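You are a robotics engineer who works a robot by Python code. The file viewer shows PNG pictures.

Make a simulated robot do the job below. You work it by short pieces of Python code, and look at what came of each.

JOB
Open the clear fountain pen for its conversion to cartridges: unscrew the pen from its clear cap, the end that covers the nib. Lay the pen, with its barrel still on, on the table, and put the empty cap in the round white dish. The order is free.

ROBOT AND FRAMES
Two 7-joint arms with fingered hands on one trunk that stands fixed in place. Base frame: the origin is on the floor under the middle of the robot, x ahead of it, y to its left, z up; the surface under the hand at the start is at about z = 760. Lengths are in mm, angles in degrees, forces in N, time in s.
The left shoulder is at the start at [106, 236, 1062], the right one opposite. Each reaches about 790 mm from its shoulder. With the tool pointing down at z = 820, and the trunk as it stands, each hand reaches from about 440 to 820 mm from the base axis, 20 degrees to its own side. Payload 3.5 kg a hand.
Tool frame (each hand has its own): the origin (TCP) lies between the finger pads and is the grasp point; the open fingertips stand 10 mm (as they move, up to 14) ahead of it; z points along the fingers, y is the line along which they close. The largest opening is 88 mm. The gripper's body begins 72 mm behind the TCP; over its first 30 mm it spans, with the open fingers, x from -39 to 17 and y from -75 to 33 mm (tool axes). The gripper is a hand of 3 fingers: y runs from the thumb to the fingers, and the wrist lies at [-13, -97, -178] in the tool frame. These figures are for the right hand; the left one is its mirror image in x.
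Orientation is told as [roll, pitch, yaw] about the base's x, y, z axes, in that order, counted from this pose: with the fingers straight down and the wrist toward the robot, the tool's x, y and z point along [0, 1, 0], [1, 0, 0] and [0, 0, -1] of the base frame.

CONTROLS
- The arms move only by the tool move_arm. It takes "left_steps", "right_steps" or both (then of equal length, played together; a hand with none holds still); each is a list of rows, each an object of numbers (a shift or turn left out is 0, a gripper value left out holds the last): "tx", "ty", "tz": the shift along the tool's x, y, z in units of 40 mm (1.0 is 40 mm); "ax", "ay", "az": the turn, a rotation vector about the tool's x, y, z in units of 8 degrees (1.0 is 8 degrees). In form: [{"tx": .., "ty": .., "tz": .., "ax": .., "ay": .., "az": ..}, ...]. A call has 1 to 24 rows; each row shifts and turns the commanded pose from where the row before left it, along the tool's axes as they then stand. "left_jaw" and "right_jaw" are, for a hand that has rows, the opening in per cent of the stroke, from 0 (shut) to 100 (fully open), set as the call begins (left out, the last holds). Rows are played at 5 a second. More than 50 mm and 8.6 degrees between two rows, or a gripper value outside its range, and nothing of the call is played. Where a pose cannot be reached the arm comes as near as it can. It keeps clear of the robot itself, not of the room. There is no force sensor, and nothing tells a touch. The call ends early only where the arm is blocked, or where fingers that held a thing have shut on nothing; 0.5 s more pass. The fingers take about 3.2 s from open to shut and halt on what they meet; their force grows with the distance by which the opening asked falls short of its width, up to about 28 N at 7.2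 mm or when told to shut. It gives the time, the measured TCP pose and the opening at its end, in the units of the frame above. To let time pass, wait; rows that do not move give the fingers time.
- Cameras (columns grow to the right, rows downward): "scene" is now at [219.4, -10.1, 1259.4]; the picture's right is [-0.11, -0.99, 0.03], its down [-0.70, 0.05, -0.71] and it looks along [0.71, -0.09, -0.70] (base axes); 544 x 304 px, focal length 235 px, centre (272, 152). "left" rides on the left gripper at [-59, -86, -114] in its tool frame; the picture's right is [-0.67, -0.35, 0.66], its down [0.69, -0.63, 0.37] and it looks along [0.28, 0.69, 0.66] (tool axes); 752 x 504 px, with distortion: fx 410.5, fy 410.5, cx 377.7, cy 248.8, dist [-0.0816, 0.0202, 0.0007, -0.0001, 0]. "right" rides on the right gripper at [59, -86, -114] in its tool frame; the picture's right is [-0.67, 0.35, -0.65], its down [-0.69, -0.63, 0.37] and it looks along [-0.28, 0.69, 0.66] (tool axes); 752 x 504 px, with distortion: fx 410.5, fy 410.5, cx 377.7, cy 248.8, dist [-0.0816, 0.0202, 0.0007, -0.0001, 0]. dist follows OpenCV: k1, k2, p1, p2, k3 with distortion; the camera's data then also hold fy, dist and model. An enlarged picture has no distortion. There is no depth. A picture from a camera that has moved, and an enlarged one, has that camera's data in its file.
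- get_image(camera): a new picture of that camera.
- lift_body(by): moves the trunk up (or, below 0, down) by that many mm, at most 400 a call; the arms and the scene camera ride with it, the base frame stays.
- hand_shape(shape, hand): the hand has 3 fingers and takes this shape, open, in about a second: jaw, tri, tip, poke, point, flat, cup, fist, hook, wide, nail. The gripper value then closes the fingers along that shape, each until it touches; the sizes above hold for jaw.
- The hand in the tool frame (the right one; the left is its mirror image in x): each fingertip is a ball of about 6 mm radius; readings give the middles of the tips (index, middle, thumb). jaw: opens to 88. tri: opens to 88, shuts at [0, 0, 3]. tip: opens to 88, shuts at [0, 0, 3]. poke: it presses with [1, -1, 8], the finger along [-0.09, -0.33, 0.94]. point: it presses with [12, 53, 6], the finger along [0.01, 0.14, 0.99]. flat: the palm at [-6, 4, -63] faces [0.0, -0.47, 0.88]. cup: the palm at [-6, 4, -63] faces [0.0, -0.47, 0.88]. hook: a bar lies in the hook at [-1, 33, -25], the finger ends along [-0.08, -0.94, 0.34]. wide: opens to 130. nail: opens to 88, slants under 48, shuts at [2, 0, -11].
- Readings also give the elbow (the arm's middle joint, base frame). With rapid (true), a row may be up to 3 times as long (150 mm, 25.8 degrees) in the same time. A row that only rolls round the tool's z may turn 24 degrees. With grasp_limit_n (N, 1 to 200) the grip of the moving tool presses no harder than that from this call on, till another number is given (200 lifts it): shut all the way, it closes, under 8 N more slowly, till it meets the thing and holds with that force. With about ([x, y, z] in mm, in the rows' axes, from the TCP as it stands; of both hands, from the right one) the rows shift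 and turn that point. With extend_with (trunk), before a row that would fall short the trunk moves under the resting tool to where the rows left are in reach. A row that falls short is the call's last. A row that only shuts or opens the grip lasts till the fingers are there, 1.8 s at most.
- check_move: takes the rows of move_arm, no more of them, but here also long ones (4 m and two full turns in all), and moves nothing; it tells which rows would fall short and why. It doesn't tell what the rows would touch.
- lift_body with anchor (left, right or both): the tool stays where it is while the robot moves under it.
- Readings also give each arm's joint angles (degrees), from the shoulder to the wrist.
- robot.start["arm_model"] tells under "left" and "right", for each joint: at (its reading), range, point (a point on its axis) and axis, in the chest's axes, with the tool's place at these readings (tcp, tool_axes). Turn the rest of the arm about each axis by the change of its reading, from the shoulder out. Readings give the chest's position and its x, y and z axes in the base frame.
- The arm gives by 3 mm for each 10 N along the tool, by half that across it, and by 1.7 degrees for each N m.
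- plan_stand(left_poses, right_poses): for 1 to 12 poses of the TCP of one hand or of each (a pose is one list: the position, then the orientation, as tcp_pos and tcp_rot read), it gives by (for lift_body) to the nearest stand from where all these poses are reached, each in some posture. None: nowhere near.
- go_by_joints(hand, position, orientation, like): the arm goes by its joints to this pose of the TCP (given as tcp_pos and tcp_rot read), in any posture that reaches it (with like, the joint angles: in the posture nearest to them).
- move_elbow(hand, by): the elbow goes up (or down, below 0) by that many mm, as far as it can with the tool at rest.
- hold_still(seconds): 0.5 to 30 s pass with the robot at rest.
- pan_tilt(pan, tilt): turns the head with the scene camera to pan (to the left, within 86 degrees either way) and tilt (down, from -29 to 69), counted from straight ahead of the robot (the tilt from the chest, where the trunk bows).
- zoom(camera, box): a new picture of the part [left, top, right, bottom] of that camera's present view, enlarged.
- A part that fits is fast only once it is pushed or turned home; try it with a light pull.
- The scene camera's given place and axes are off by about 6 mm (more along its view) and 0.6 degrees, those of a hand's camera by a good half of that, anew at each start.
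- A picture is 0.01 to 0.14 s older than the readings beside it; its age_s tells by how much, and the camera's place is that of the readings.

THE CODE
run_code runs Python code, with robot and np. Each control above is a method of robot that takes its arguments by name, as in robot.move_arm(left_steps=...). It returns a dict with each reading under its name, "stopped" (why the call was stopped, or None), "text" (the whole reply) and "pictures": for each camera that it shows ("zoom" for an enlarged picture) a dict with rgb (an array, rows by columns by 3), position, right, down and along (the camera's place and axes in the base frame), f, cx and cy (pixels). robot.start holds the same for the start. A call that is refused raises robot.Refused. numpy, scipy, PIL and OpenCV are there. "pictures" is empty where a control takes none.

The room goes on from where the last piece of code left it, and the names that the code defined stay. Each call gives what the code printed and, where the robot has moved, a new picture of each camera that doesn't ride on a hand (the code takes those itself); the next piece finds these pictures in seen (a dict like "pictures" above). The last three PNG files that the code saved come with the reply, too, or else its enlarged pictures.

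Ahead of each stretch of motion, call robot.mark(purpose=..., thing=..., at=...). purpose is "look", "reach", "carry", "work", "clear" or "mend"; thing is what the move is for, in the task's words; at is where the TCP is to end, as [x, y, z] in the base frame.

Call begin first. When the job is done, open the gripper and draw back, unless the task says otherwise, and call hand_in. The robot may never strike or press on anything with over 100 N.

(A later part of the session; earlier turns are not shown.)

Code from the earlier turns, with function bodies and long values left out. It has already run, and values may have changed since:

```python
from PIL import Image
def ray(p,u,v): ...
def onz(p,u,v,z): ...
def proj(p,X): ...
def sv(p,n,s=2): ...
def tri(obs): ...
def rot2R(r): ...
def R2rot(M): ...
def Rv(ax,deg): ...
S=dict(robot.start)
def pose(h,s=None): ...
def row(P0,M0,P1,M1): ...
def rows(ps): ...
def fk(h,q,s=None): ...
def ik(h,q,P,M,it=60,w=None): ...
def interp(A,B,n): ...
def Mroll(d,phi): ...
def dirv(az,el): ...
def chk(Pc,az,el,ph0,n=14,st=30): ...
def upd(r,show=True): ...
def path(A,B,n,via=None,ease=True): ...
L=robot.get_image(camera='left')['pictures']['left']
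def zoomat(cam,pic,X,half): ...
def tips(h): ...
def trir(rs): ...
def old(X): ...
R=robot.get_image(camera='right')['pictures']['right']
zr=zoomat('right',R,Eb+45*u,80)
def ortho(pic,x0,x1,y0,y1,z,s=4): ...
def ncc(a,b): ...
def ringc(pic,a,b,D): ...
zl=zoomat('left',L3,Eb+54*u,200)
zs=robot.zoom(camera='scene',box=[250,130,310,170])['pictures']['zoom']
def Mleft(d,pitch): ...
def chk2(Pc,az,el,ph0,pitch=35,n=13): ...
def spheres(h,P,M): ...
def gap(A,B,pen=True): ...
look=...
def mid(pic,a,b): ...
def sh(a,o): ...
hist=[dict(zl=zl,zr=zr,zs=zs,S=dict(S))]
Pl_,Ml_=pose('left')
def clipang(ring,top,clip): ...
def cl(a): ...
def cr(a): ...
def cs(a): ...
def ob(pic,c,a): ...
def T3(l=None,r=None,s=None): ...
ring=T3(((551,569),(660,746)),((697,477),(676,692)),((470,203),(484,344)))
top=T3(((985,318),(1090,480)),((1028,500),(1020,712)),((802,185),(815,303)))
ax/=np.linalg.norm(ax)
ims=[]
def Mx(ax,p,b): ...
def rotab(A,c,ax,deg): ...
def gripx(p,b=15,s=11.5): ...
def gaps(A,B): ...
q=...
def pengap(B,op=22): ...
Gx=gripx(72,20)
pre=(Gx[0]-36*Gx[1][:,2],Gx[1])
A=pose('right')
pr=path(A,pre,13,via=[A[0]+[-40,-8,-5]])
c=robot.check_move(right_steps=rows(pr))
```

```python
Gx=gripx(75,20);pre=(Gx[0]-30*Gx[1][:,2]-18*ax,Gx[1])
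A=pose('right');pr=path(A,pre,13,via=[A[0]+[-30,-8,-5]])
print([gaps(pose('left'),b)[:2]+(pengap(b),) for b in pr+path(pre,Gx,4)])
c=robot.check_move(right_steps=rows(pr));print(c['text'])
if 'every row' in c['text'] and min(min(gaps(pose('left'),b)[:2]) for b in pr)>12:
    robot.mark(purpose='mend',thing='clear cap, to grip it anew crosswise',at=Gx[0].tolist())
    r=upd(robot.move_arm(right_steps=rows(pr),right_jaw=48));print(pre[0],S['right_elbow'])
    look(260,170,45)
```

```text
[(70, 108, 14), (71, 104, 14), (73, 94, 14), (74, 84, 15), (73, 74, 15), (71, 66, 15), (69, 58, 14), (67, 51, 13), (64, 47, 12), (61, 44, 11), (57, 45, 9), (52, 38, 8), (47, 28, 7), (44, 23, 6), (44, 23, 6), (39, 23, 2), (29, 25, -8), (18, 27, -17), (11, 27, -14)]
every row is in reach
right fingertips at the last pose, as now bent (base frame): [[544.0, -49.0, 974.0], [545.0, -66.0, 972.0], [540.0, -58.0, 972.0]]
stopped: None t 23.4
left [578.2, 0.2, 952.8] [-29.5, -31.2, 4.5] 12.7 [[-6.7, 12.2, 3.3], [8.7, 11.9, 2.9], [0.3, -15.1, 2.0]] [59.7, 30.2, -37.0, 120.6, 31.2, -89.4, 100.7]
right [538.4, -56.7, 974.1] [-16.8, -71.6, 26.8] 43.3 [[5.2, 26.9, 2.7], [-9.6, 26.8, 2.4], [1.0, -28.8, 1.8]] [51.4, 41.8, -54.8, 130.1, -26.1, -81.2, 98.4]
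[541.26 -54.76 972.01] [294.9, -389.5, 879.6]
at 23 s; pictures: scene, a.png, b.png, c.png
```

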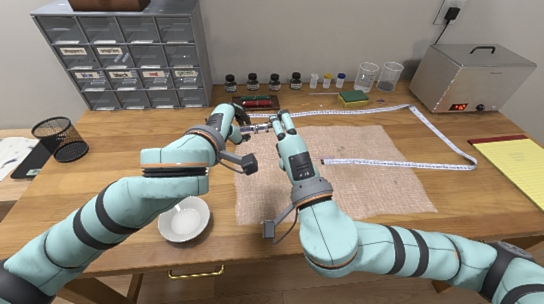

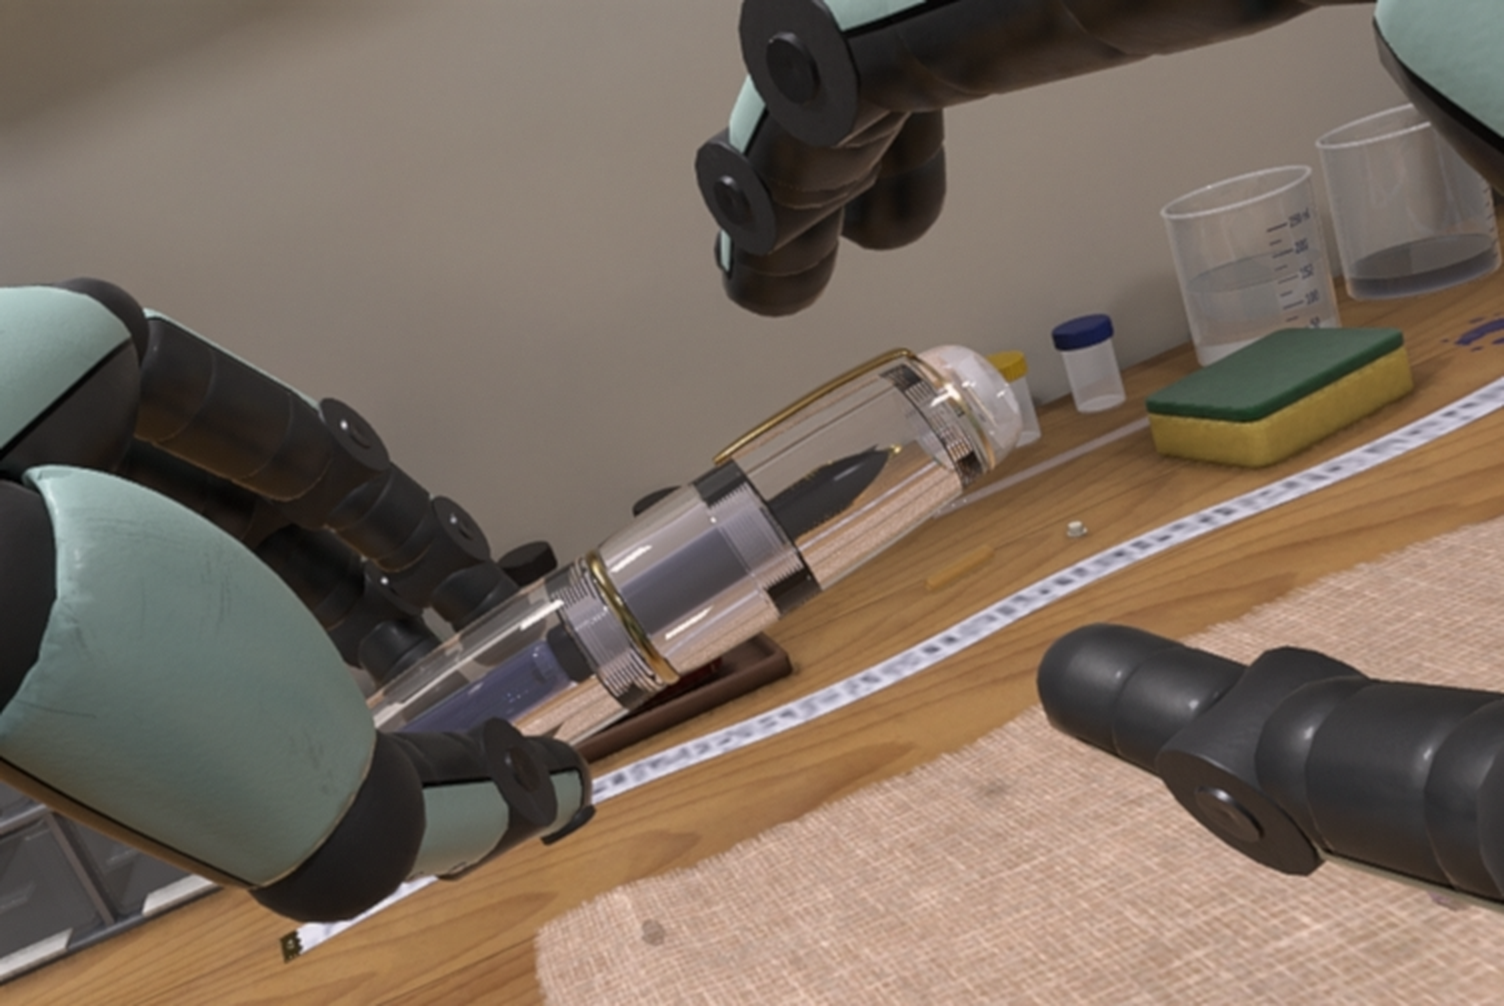

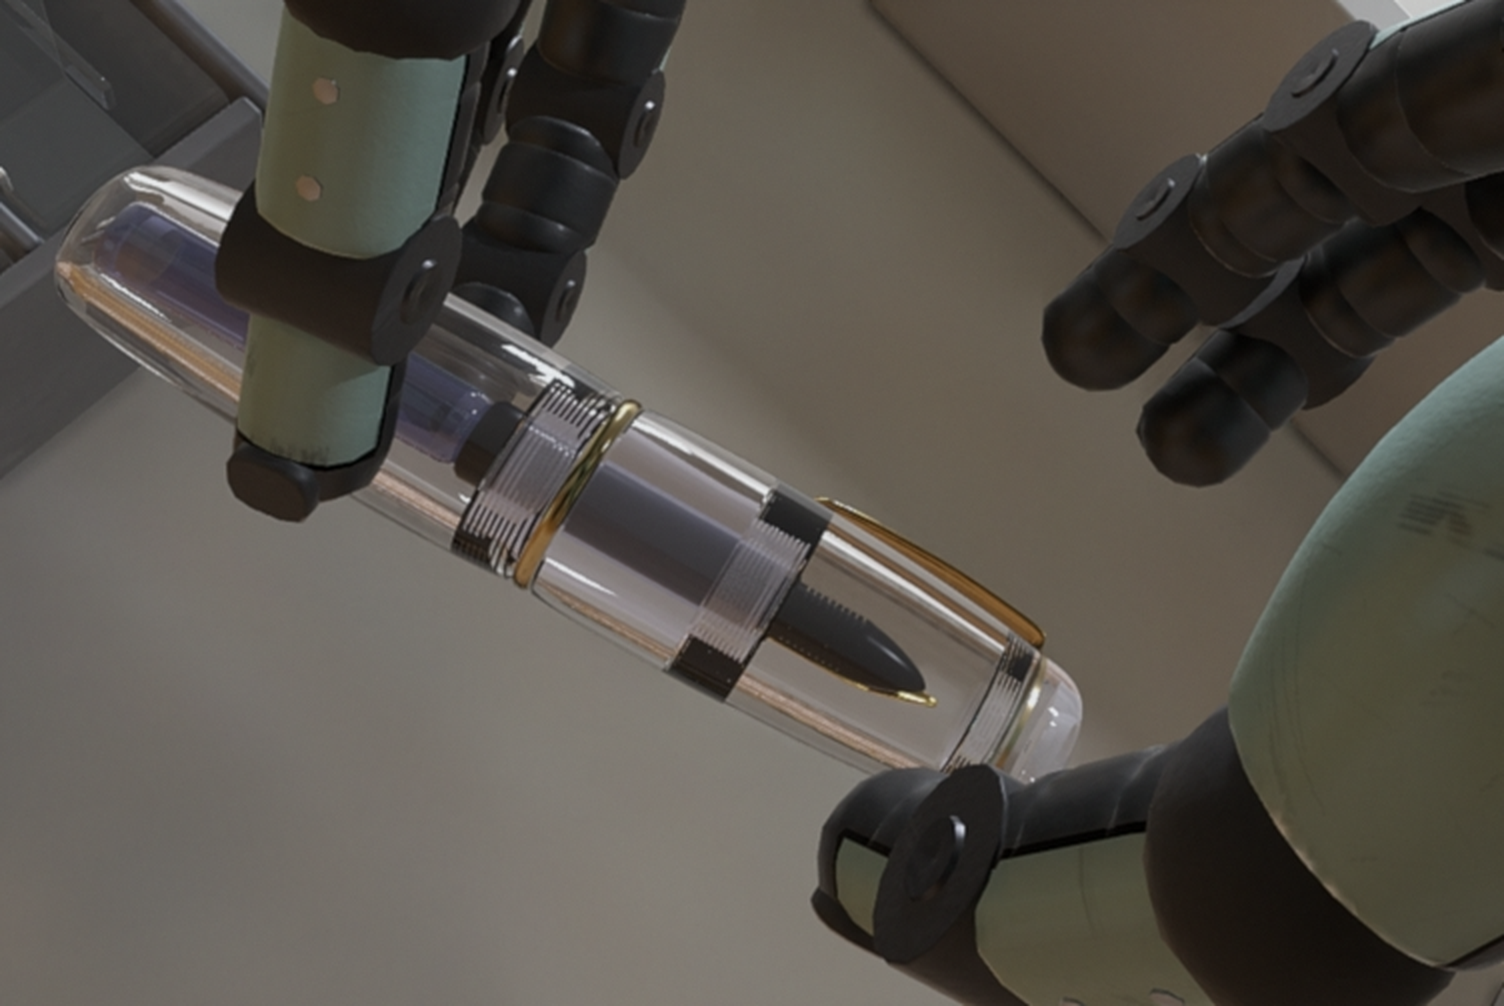

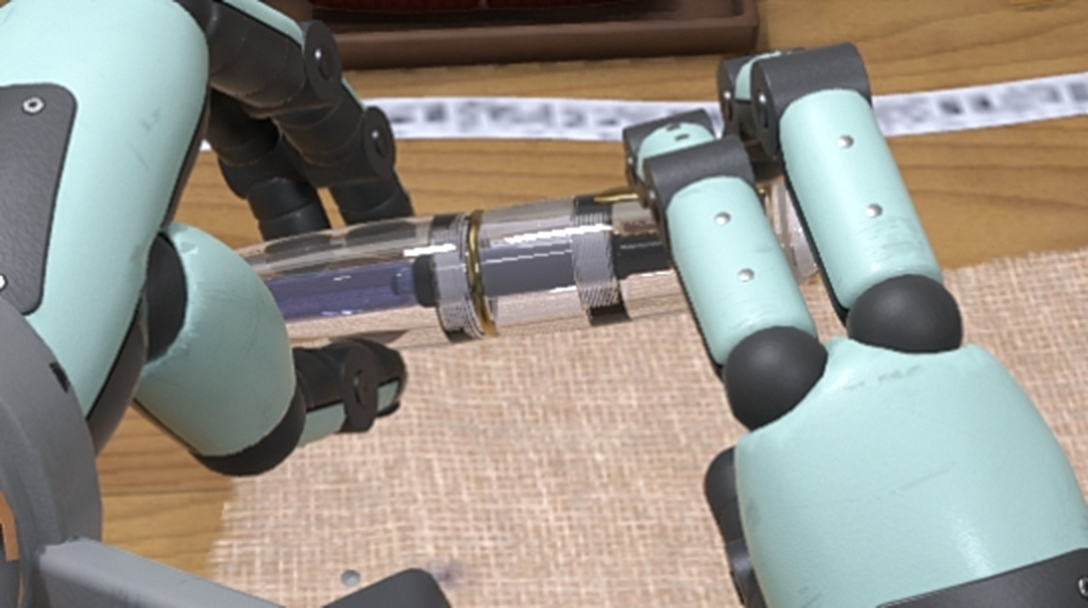

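```python
print('before',ring[0],top[0])
ring=T3(((594,552),(677,683)),((636,402),(520,586)),((480,211),(493,335)))
top=T3(((916,355),(995,473)),((1043,655),(990,792)),None)
cend=T3((716,460),(818,500),(596,200))
for nm,X in(('ring',ring),('top',top),('clipend',cend)):
    print(nm,X,[pose(h)[1].T@(X[0]-pose(h)[0]) for h in('left','right')])
a2=ring[0]-top[0];print(np.linalg.norm(a2));a2/=np.linalg.norm(a2);print(a2,ax,'clip end s',(ring[0]-cend[0])@ax)
if a2@ax>.995 and max(ring[1])<1.5:
    ax=(a2+ax)/np.linalg.norm(a2+ax)
    Gx=gripx(75,20,10.8);A=pose('right')
    r=upd(robot.move_arm(right_steps=rows(path(A,Gx,7)),right_jaw=40));print(Gx[0])
    look(200,130,40)
```

```text
before [572.73 -21.76 957.27] [565.65 -68.65 966.25]
ring (array([573.08, -22.24, 957.64]), [0.9, 1.1, 0.3]) [array([-22.91,  -3.36,   4.12]), array([28.73, -0.94, 42.84])]
top (array([564.82, -68.09, 968.52]), [1.3, 1.3]) [array([-69.73,  -7.85,  12.87]), array([-15.57,   0.53,  24.83])]
clipend (array([571.92, -39.64, 973.07]), [1.2, 1.1, 0.2]) [array([-45.07,   2.48,  -0.01]), array([10.51, 10.9 , 34.45])]
47.84270097370188
[ 0.17  0.96 -0.23] [ 0.15  0.97 -0.19] clip end s 19.949256234488825
stopped: None t 25.8
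left [578.3, 0.3, 952.8] [-29.5, -31.2, 4.5] 12.7 [[-6.7, 12.2, 3.3], [8.7, 11.9, 2.9], [0.3, -15.1, 2.0]] [59.7, 30.2, -37.0, 120.7, 31.3, -89.4, 100.7]
right [573.9, -30.5, 958.3] [-18.9, -71.1, 28.4] 33.6 [[4.7, 23.2, 3.9], [-9.7, 23.2, 2.5], [0.0, -24.3, 2.2]] [55.5, 37.4, -56.7, 120.1, -27.9, -78.5, 100.3]
[572.44 -32.45 960.04]
at 26 s; pictures: scene, a.png, b.png, c.png
```

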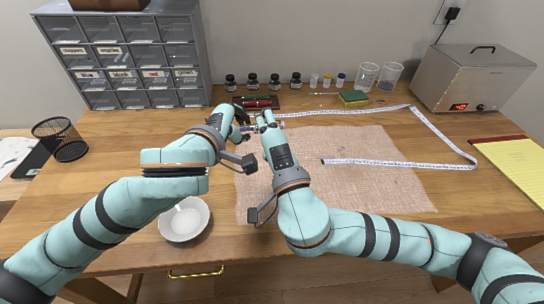

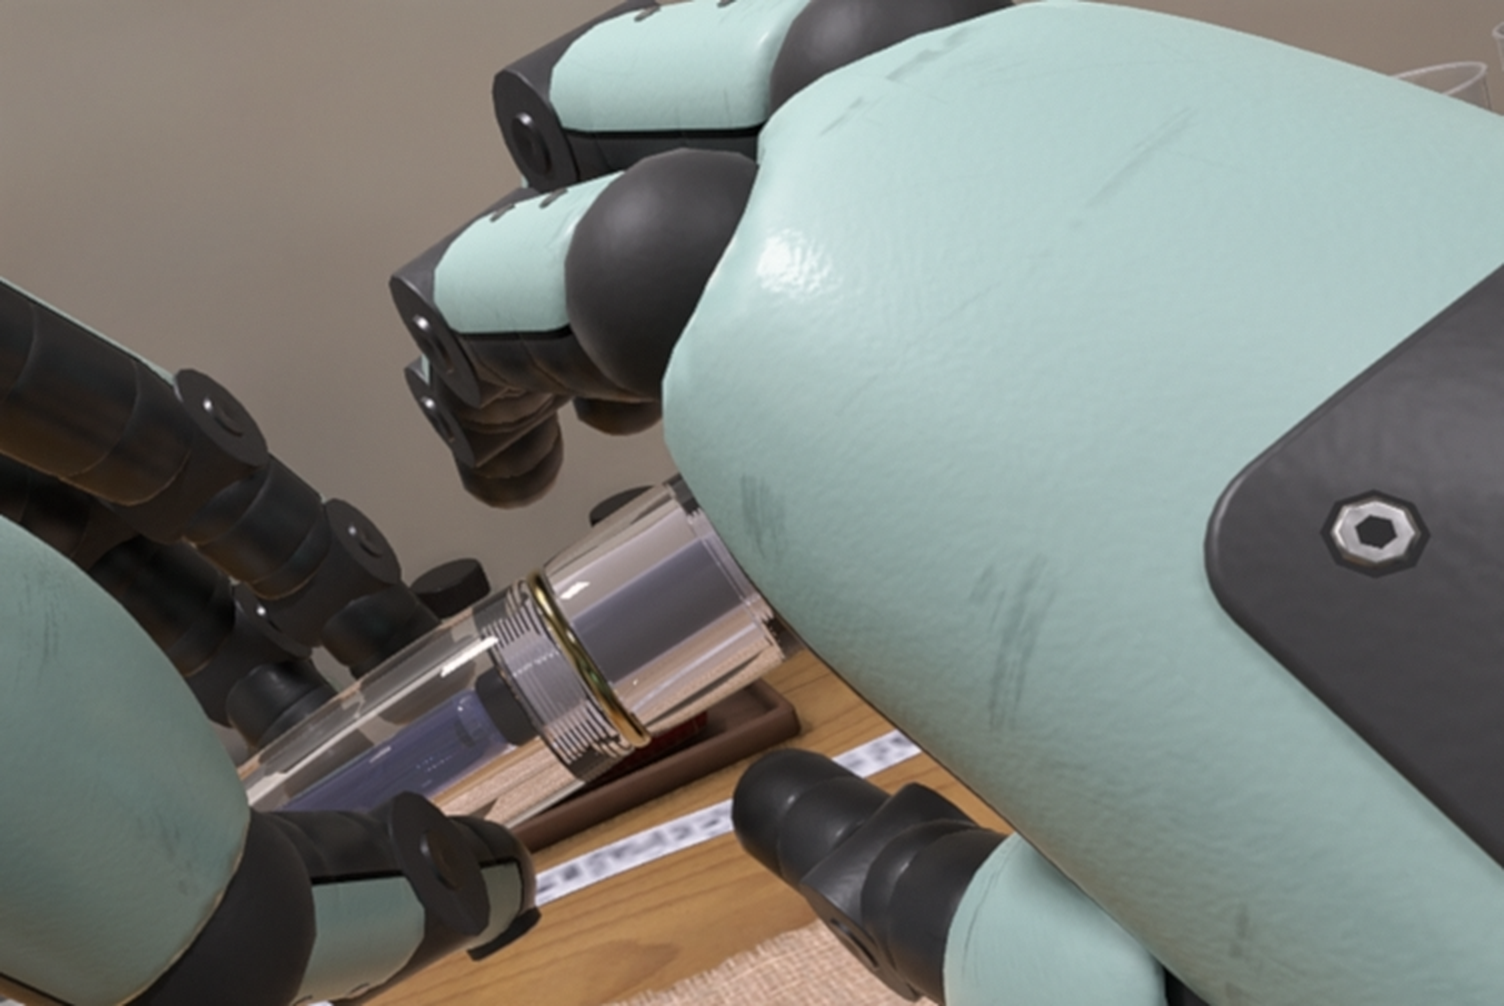

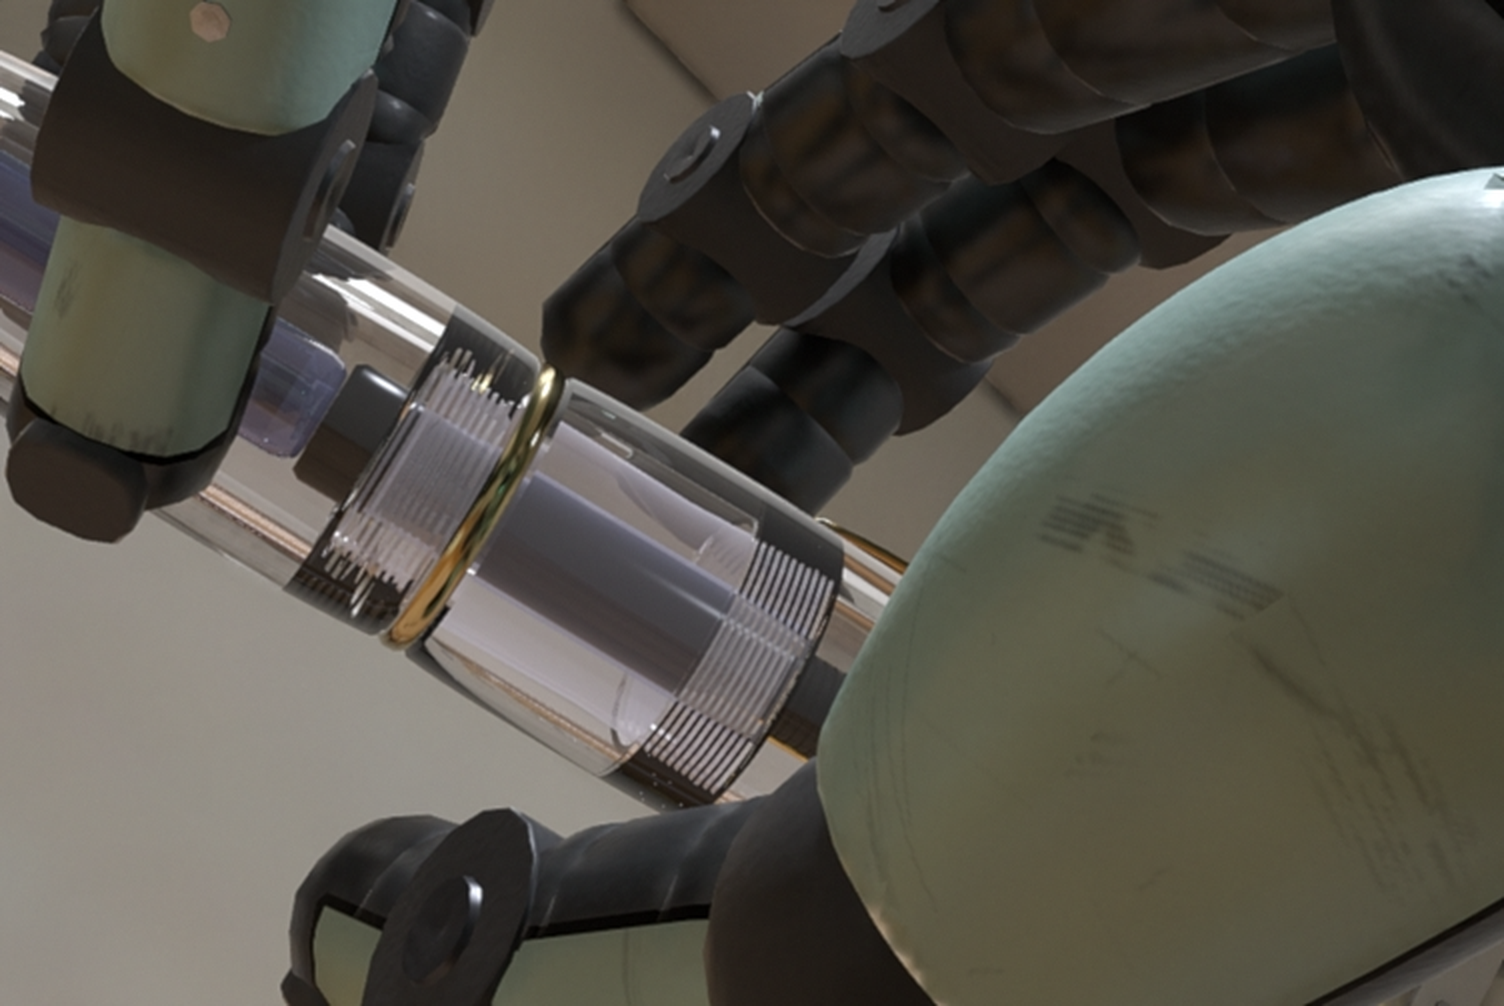

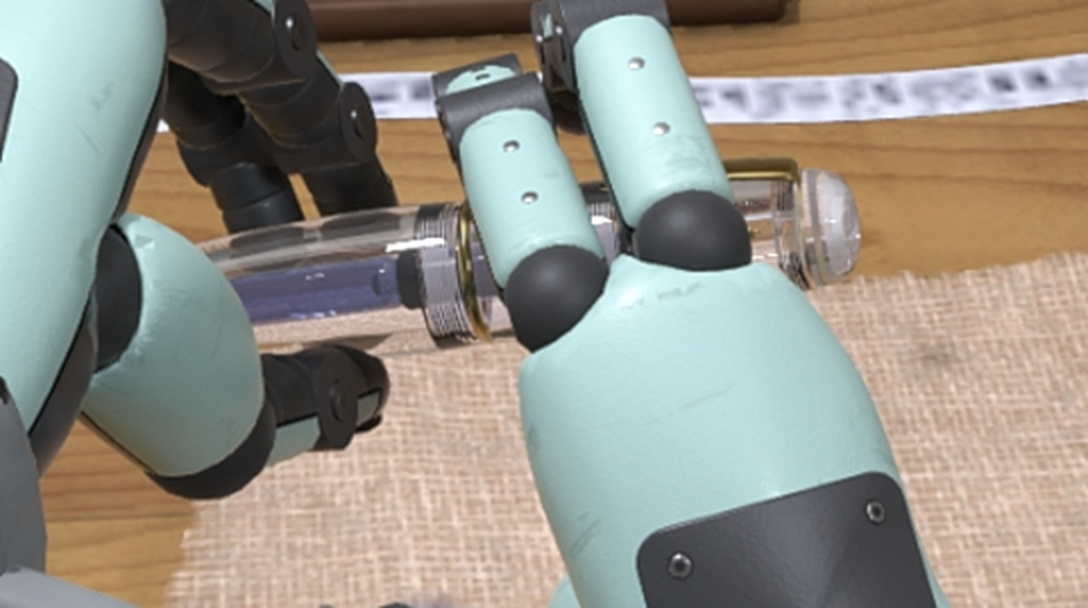

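```python
rg=T3(((537,570),(647,744)),((553,367),(388,645)),None);P,M=pose('right')
print(rg,M.T@(rg[0]-P),[round((rg[0]-t)@ax,1) for t in tips('right')],M.T@ax)
want=rg[0]-10.3*ax-M@np.array([0,-.5,-1.]);e=M.T@(want-P);print(e)
e=np.clip(e,-2.5,2.5)
r=upd(robot.move_arm(right_steps=[dict(tx=e[0]/40,ty=e[1]/40,tz=e[2]/40)]+[{}]*4,right_jaw=0))
look(200,130,40)
```

```text
(array([574.17, -21.53, 957.09]), [2.0, 2.0]) [8.85 0.31 1.88] [np.float64(3.2), np.float64(17.2), np.float64(8.1)] [ 0.94 -0.    0.35]
[-0.8   0.83 -0.72]
stopped: None t 27.2
left [578.0, -0.2, 952.7] [-29.6, -31.1, 4.3] 12.8 [[-5.6, 10.1, 2.4], [9.2, 13.5, 4.0], [4.2, -14.4, 1.6]] [59.7, 30.3, -37.0, 120.8, 31.3, -89.4, 100.7]
right [574.2, -33.9, 959.0] [-18.9, -71.1, 28.2] 12.1 [[6.5, 4.1, 1.3], [-7.7, 4.0, -0.8], [1.4, 1.6, -3.5]] [55.5, 37.5, -56.4, 120.2, -27.7, -78.4, 100.1]
at 27 s; pictures: scene, a.png, b.png, c.png
```

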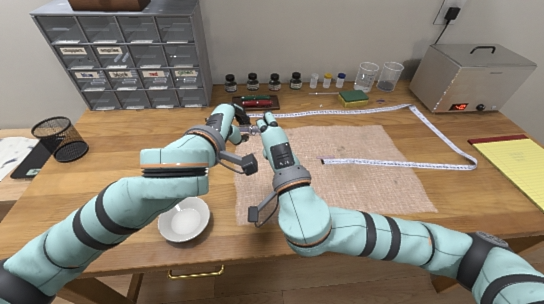

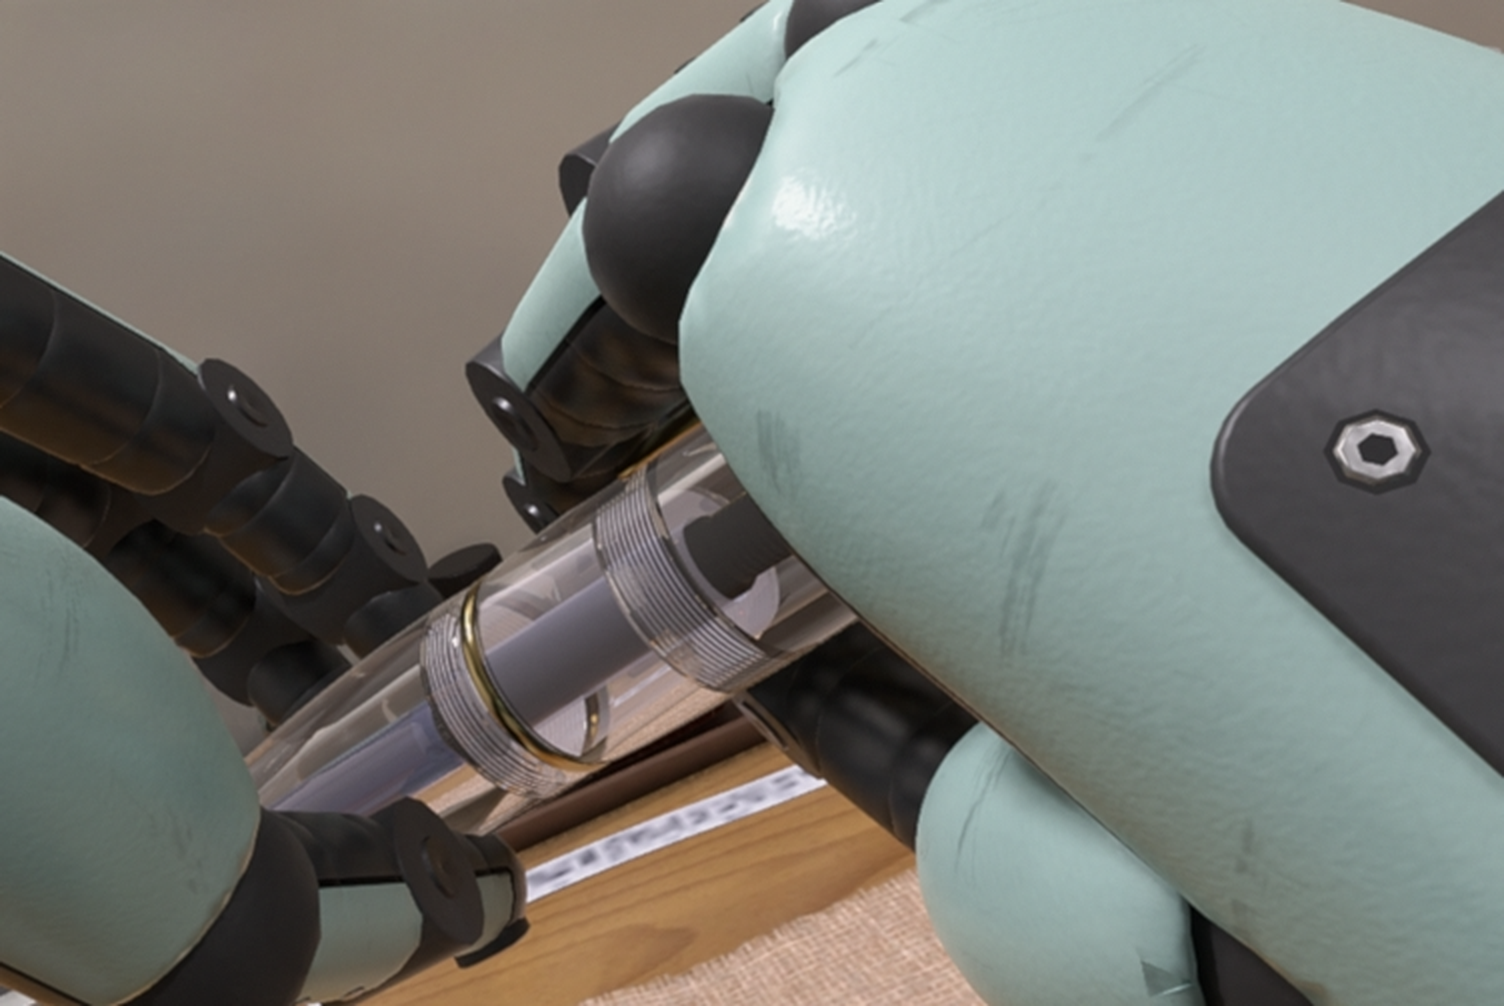

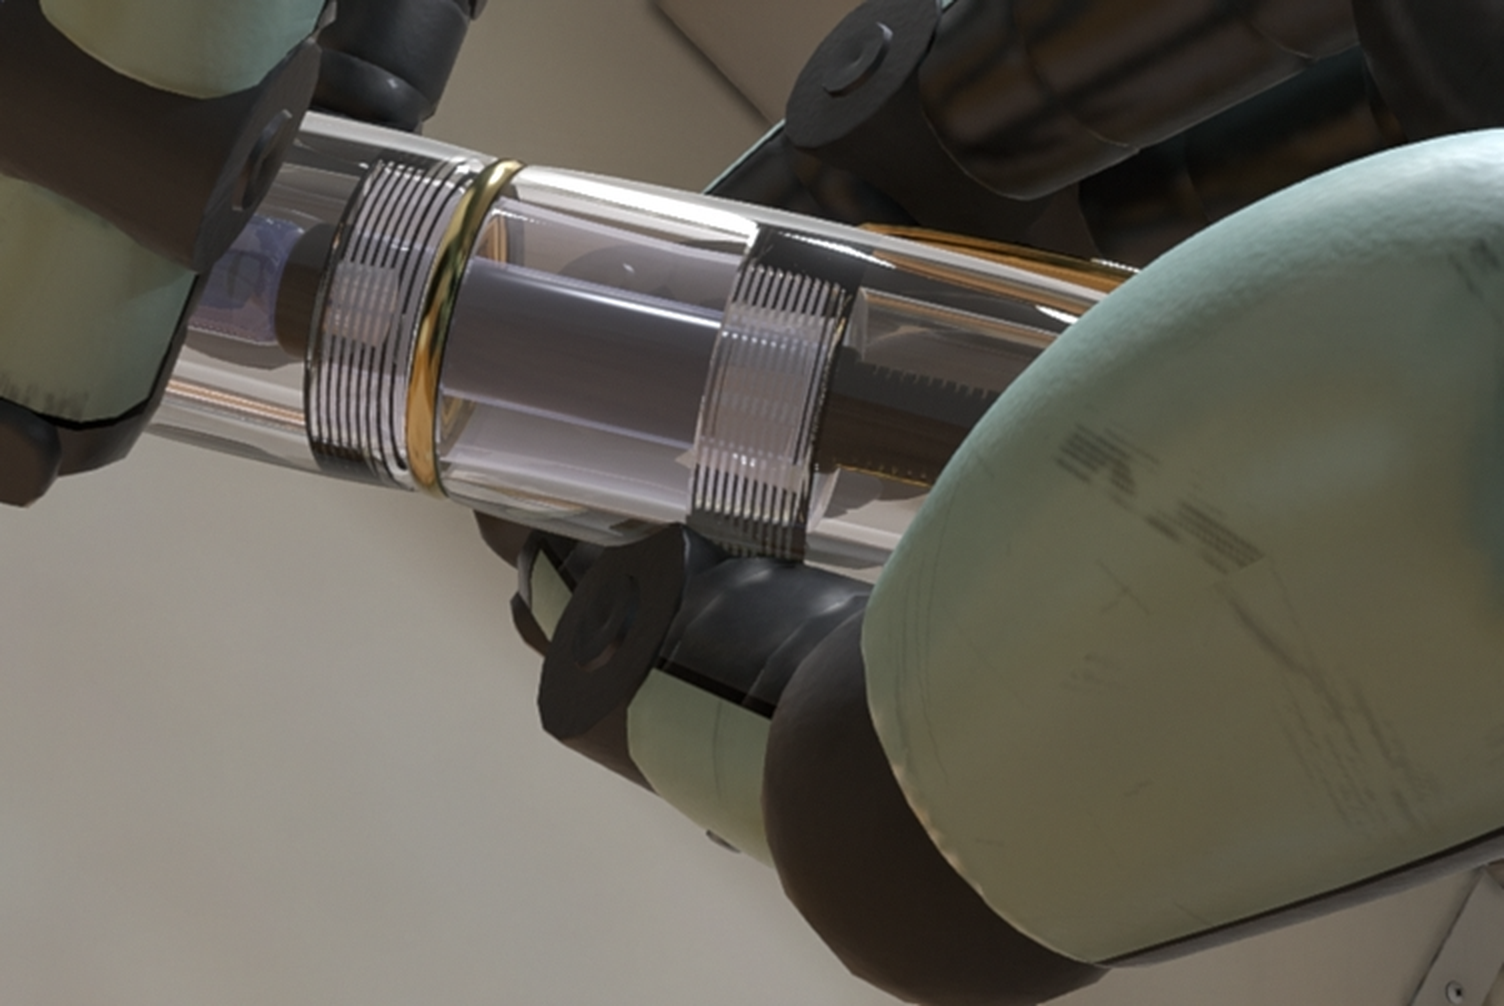

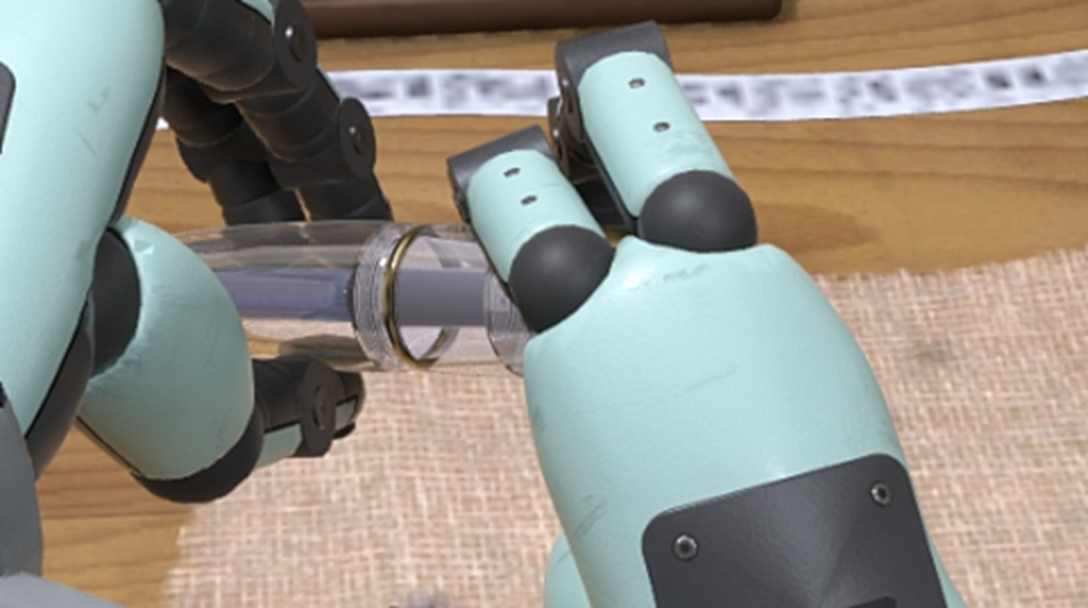

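```python
hist.append(dict(zl=zl,zr=zr,zs=zs,S=dict(S)))
ring=T3(((480,583),(605,763)),((520,162),(435,497)),((420,226),(425,368)))
thr=T3(((640,470),(775,668)),((862,262),(800,565)),None)
for nm,X in(('ring',ring),('thr',thr)):
    print(nm,X,[pose(h)[1].T@(X[0]-pose(h)[0]) for h in('left','right')])
a2=ring[0]-thr[0];print(np.linalg.norm(a2));a2/=np.linalg.norm(a2);print(a2,[pose(h)[1].T@a2 for h in('left','right')])
print(S['text'])
sv(L,'a.png');sv(R,'b.png');z2=zoomat('right',R,pose('left')[0],170);sv(z2,'c.png')
```

```text
ring (array([562.96, -14.52, 961.88]), [0.9, 1.2, 0.7]) [array([-19.42,  -9.02,  -7.56]), array([20.66,  2.48, -8.81])]
thr (array([552.61, -31.58, 969.46]), [1.8, 1.8]) [array([-39.7 , -15.04, -10.39]), array([  4.99,   4.09, -23.22])]
21.349437017333187
[ 0.48  0.8  -0.36] [array([0.95, 0.28, 0.13]), array([ 0.73, -0.08,  0.68])]
t: 27.2
left_tcp_pos: [578.0, -0.2, 952.7]
left_tcp_rot: [-29.6, -31.1, 4.3]
left_opening: 12.8
left_shape: jaw
left_fingertips: [[-5.6, 10.1, 2.4], [9.2, 13.5, 4.0], [4.2, -14.4, 1.6]]
left_joint angles: [59.7, 30.3, -37.0, 120.8, 31.3, -89.4, 100.7]
left_elbow: [336.5, 326.2, 887.3]
right_tcp_pos: [574.2, -33.9, 959.0]
right_tcp_rot: [-18.9, -71.1, 28.2]
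right_opening: 12.1
right_shape: jaw
right_fingertips: [[6.5, 4.1, 1.3], [-7.7, 4.0, -0.8], [1.4, 1.6, -3.5]]
right_joint angles: [55.5, 37.5, -56.4, 120.2, -27.7, -78.4, 100.1]
right_elbow: [314.2, -361.6, 883.3]
right joints allow a turn about the tool's z of: [50.0, -150.0]
trunk travel left (down, up): [-147.0, 308.0]
chest position: [49.0, 1.1, 1062.0]
chest axes: [[0.9679, 0.0, -0.2512], [0.0, 1.0, 0.0001], [0.2512, -0.0001, 0.9679]]
head pan, tilt: [-6.3, 30.1]
at 27 s; pictures: a.png, b.png, c.png
```

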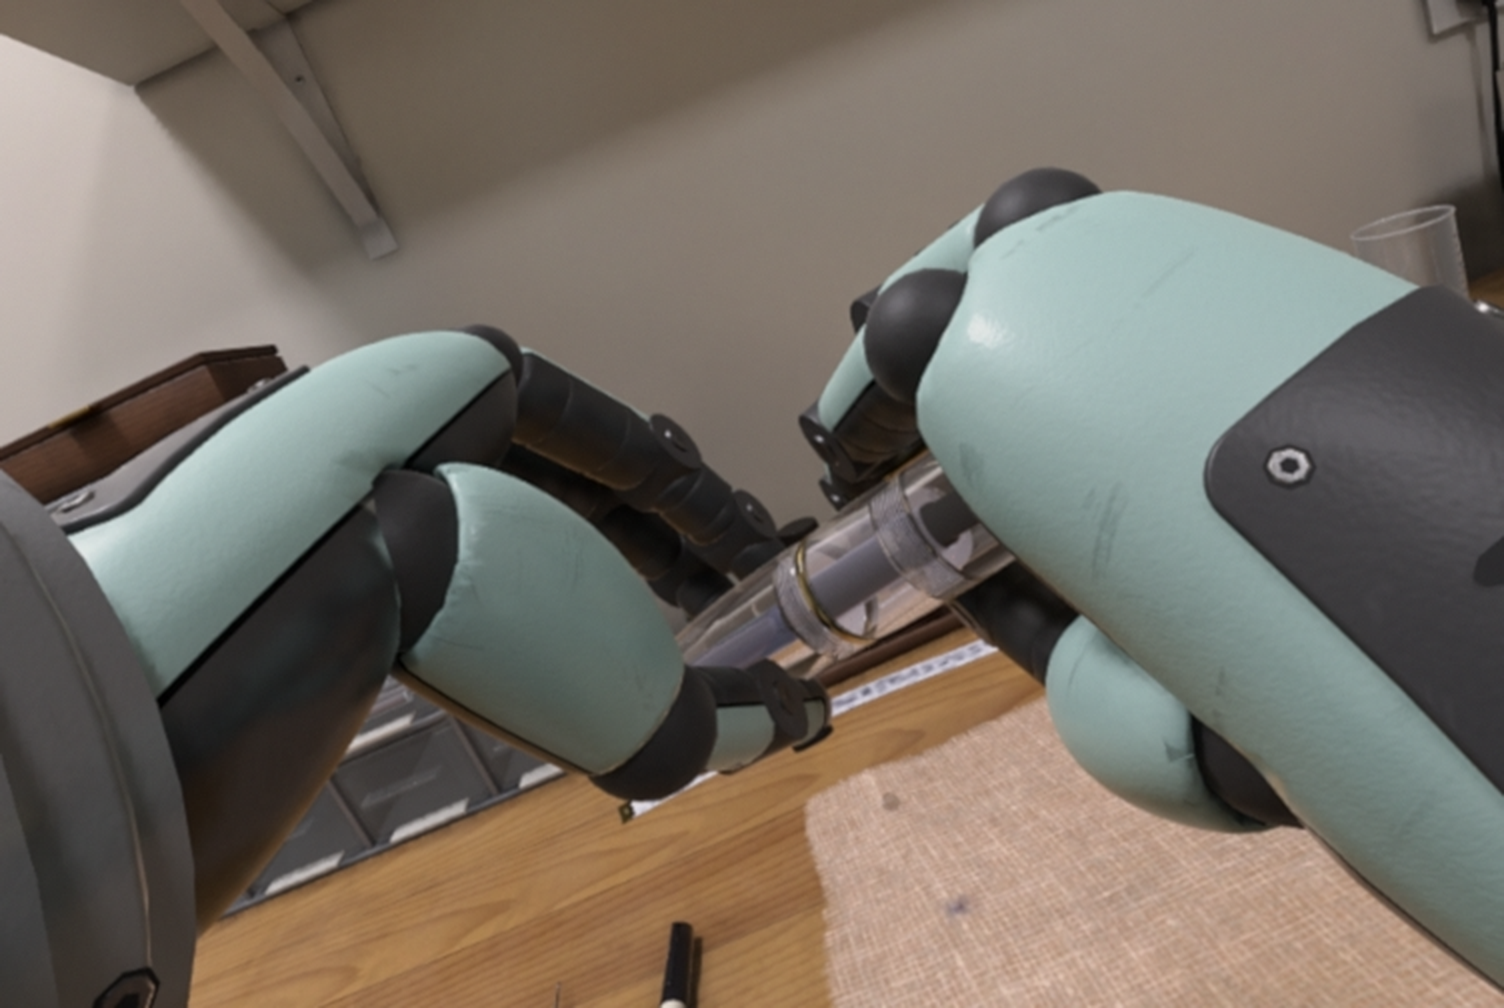

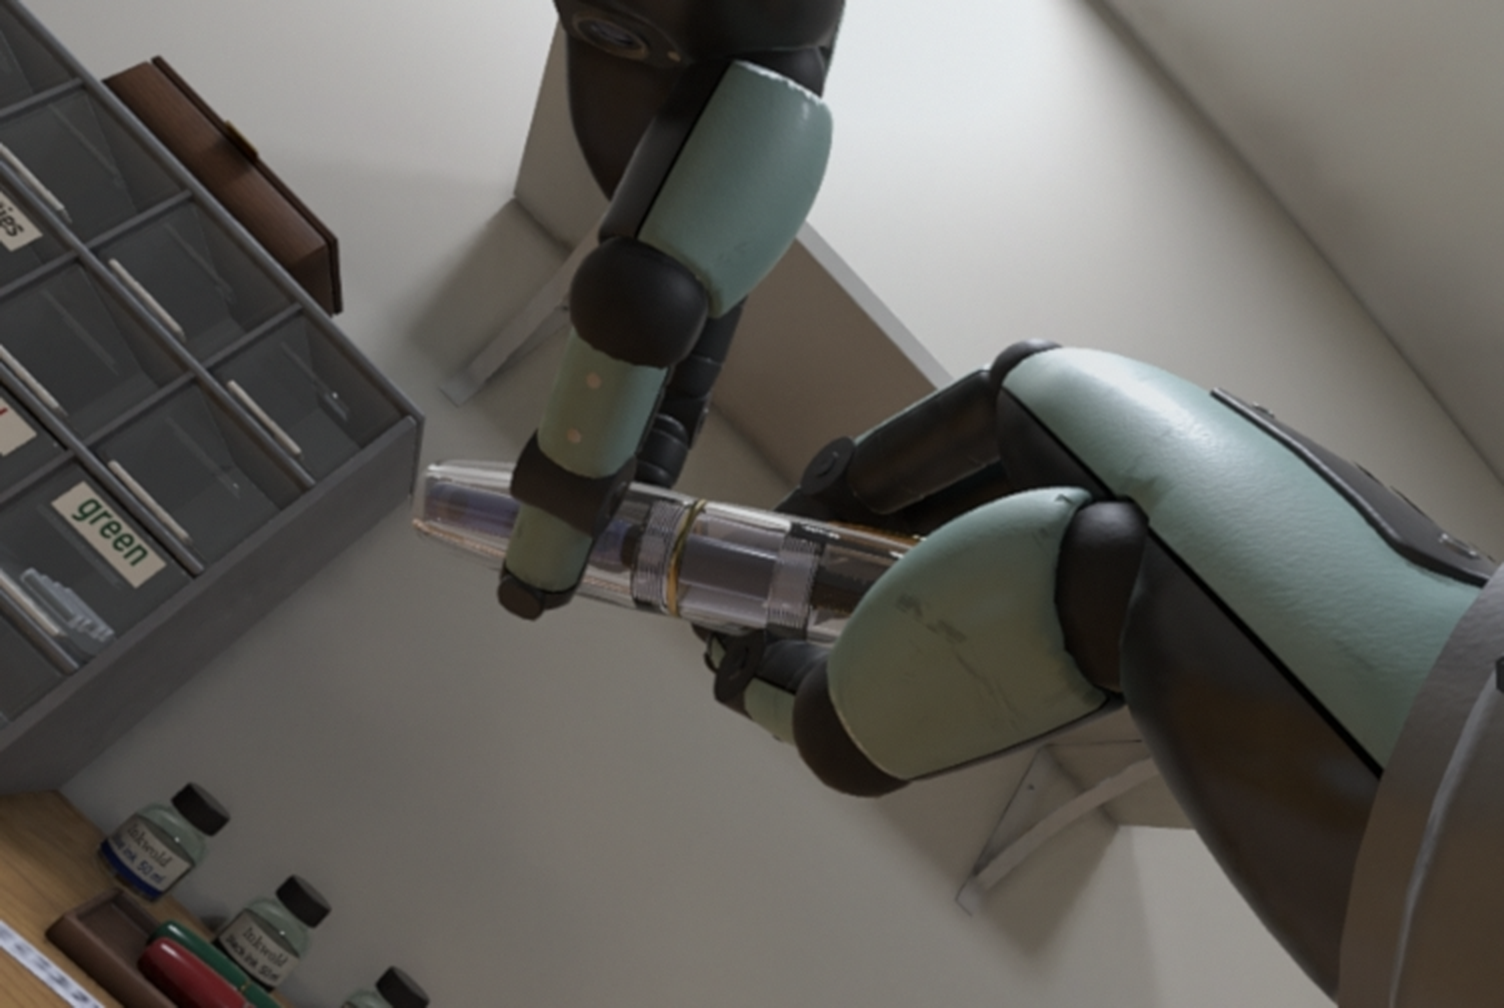

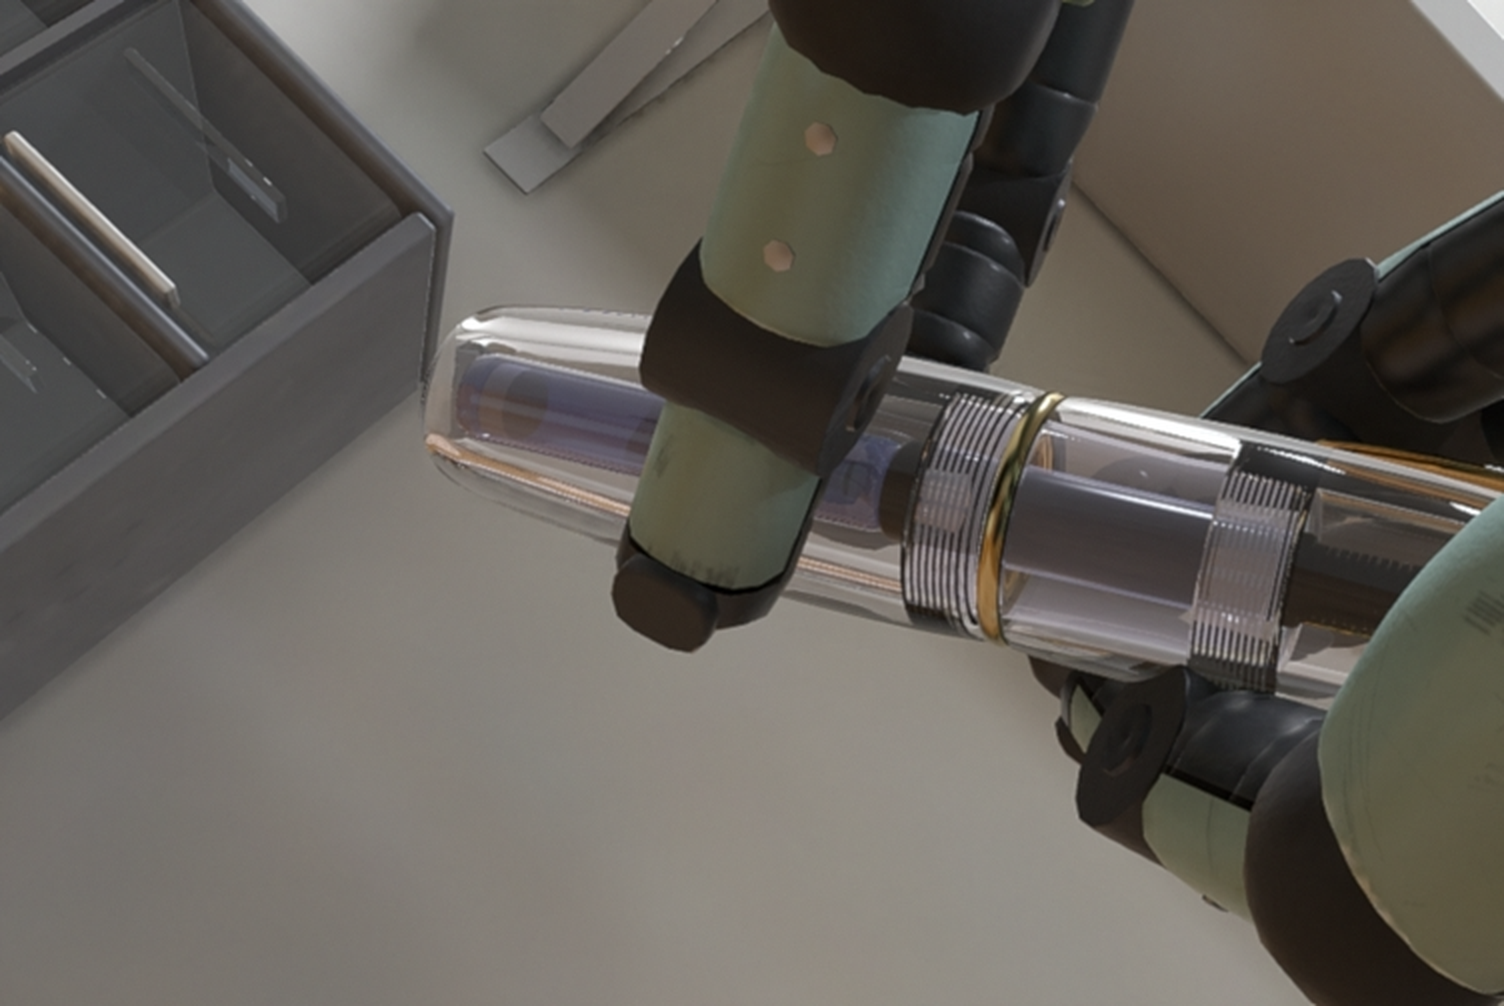

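```python
robot.mark(purpose='mend',thing='clear cap, to seat it between the fingertips',at=pose('right')[0].tolist())
r=upd(robot.move_arm(right_steps=[{}]*2,right_jaw=36))
look(200,170,40)
```

```text
stopped: None t 29.1
left [578.4, 0.4, 953.2] [-29.7, -31.2, 4.4] 12.7 [[-6.2, 11.3, 2.4], [8.8, 10.0, 1.9], [-3.9, -13.1, 1.6]] [59.7, 30.2, -37.0, 120.7, 31.2, -89.4, 100.7]
right [573.0, -33.1, 958.7] [-19.0, -71.1, 28.2] 32.1 [[5.0, 23.4, 3.7], [-10.4, 22.0, 3.2], [0.0, -22.4, 2.2]] [55.5, 37.5, -56.4, 120.4, -27.6, -78.4, 100.1]
at 29 s; pictures: scene, a.png, b.png, c.png
```

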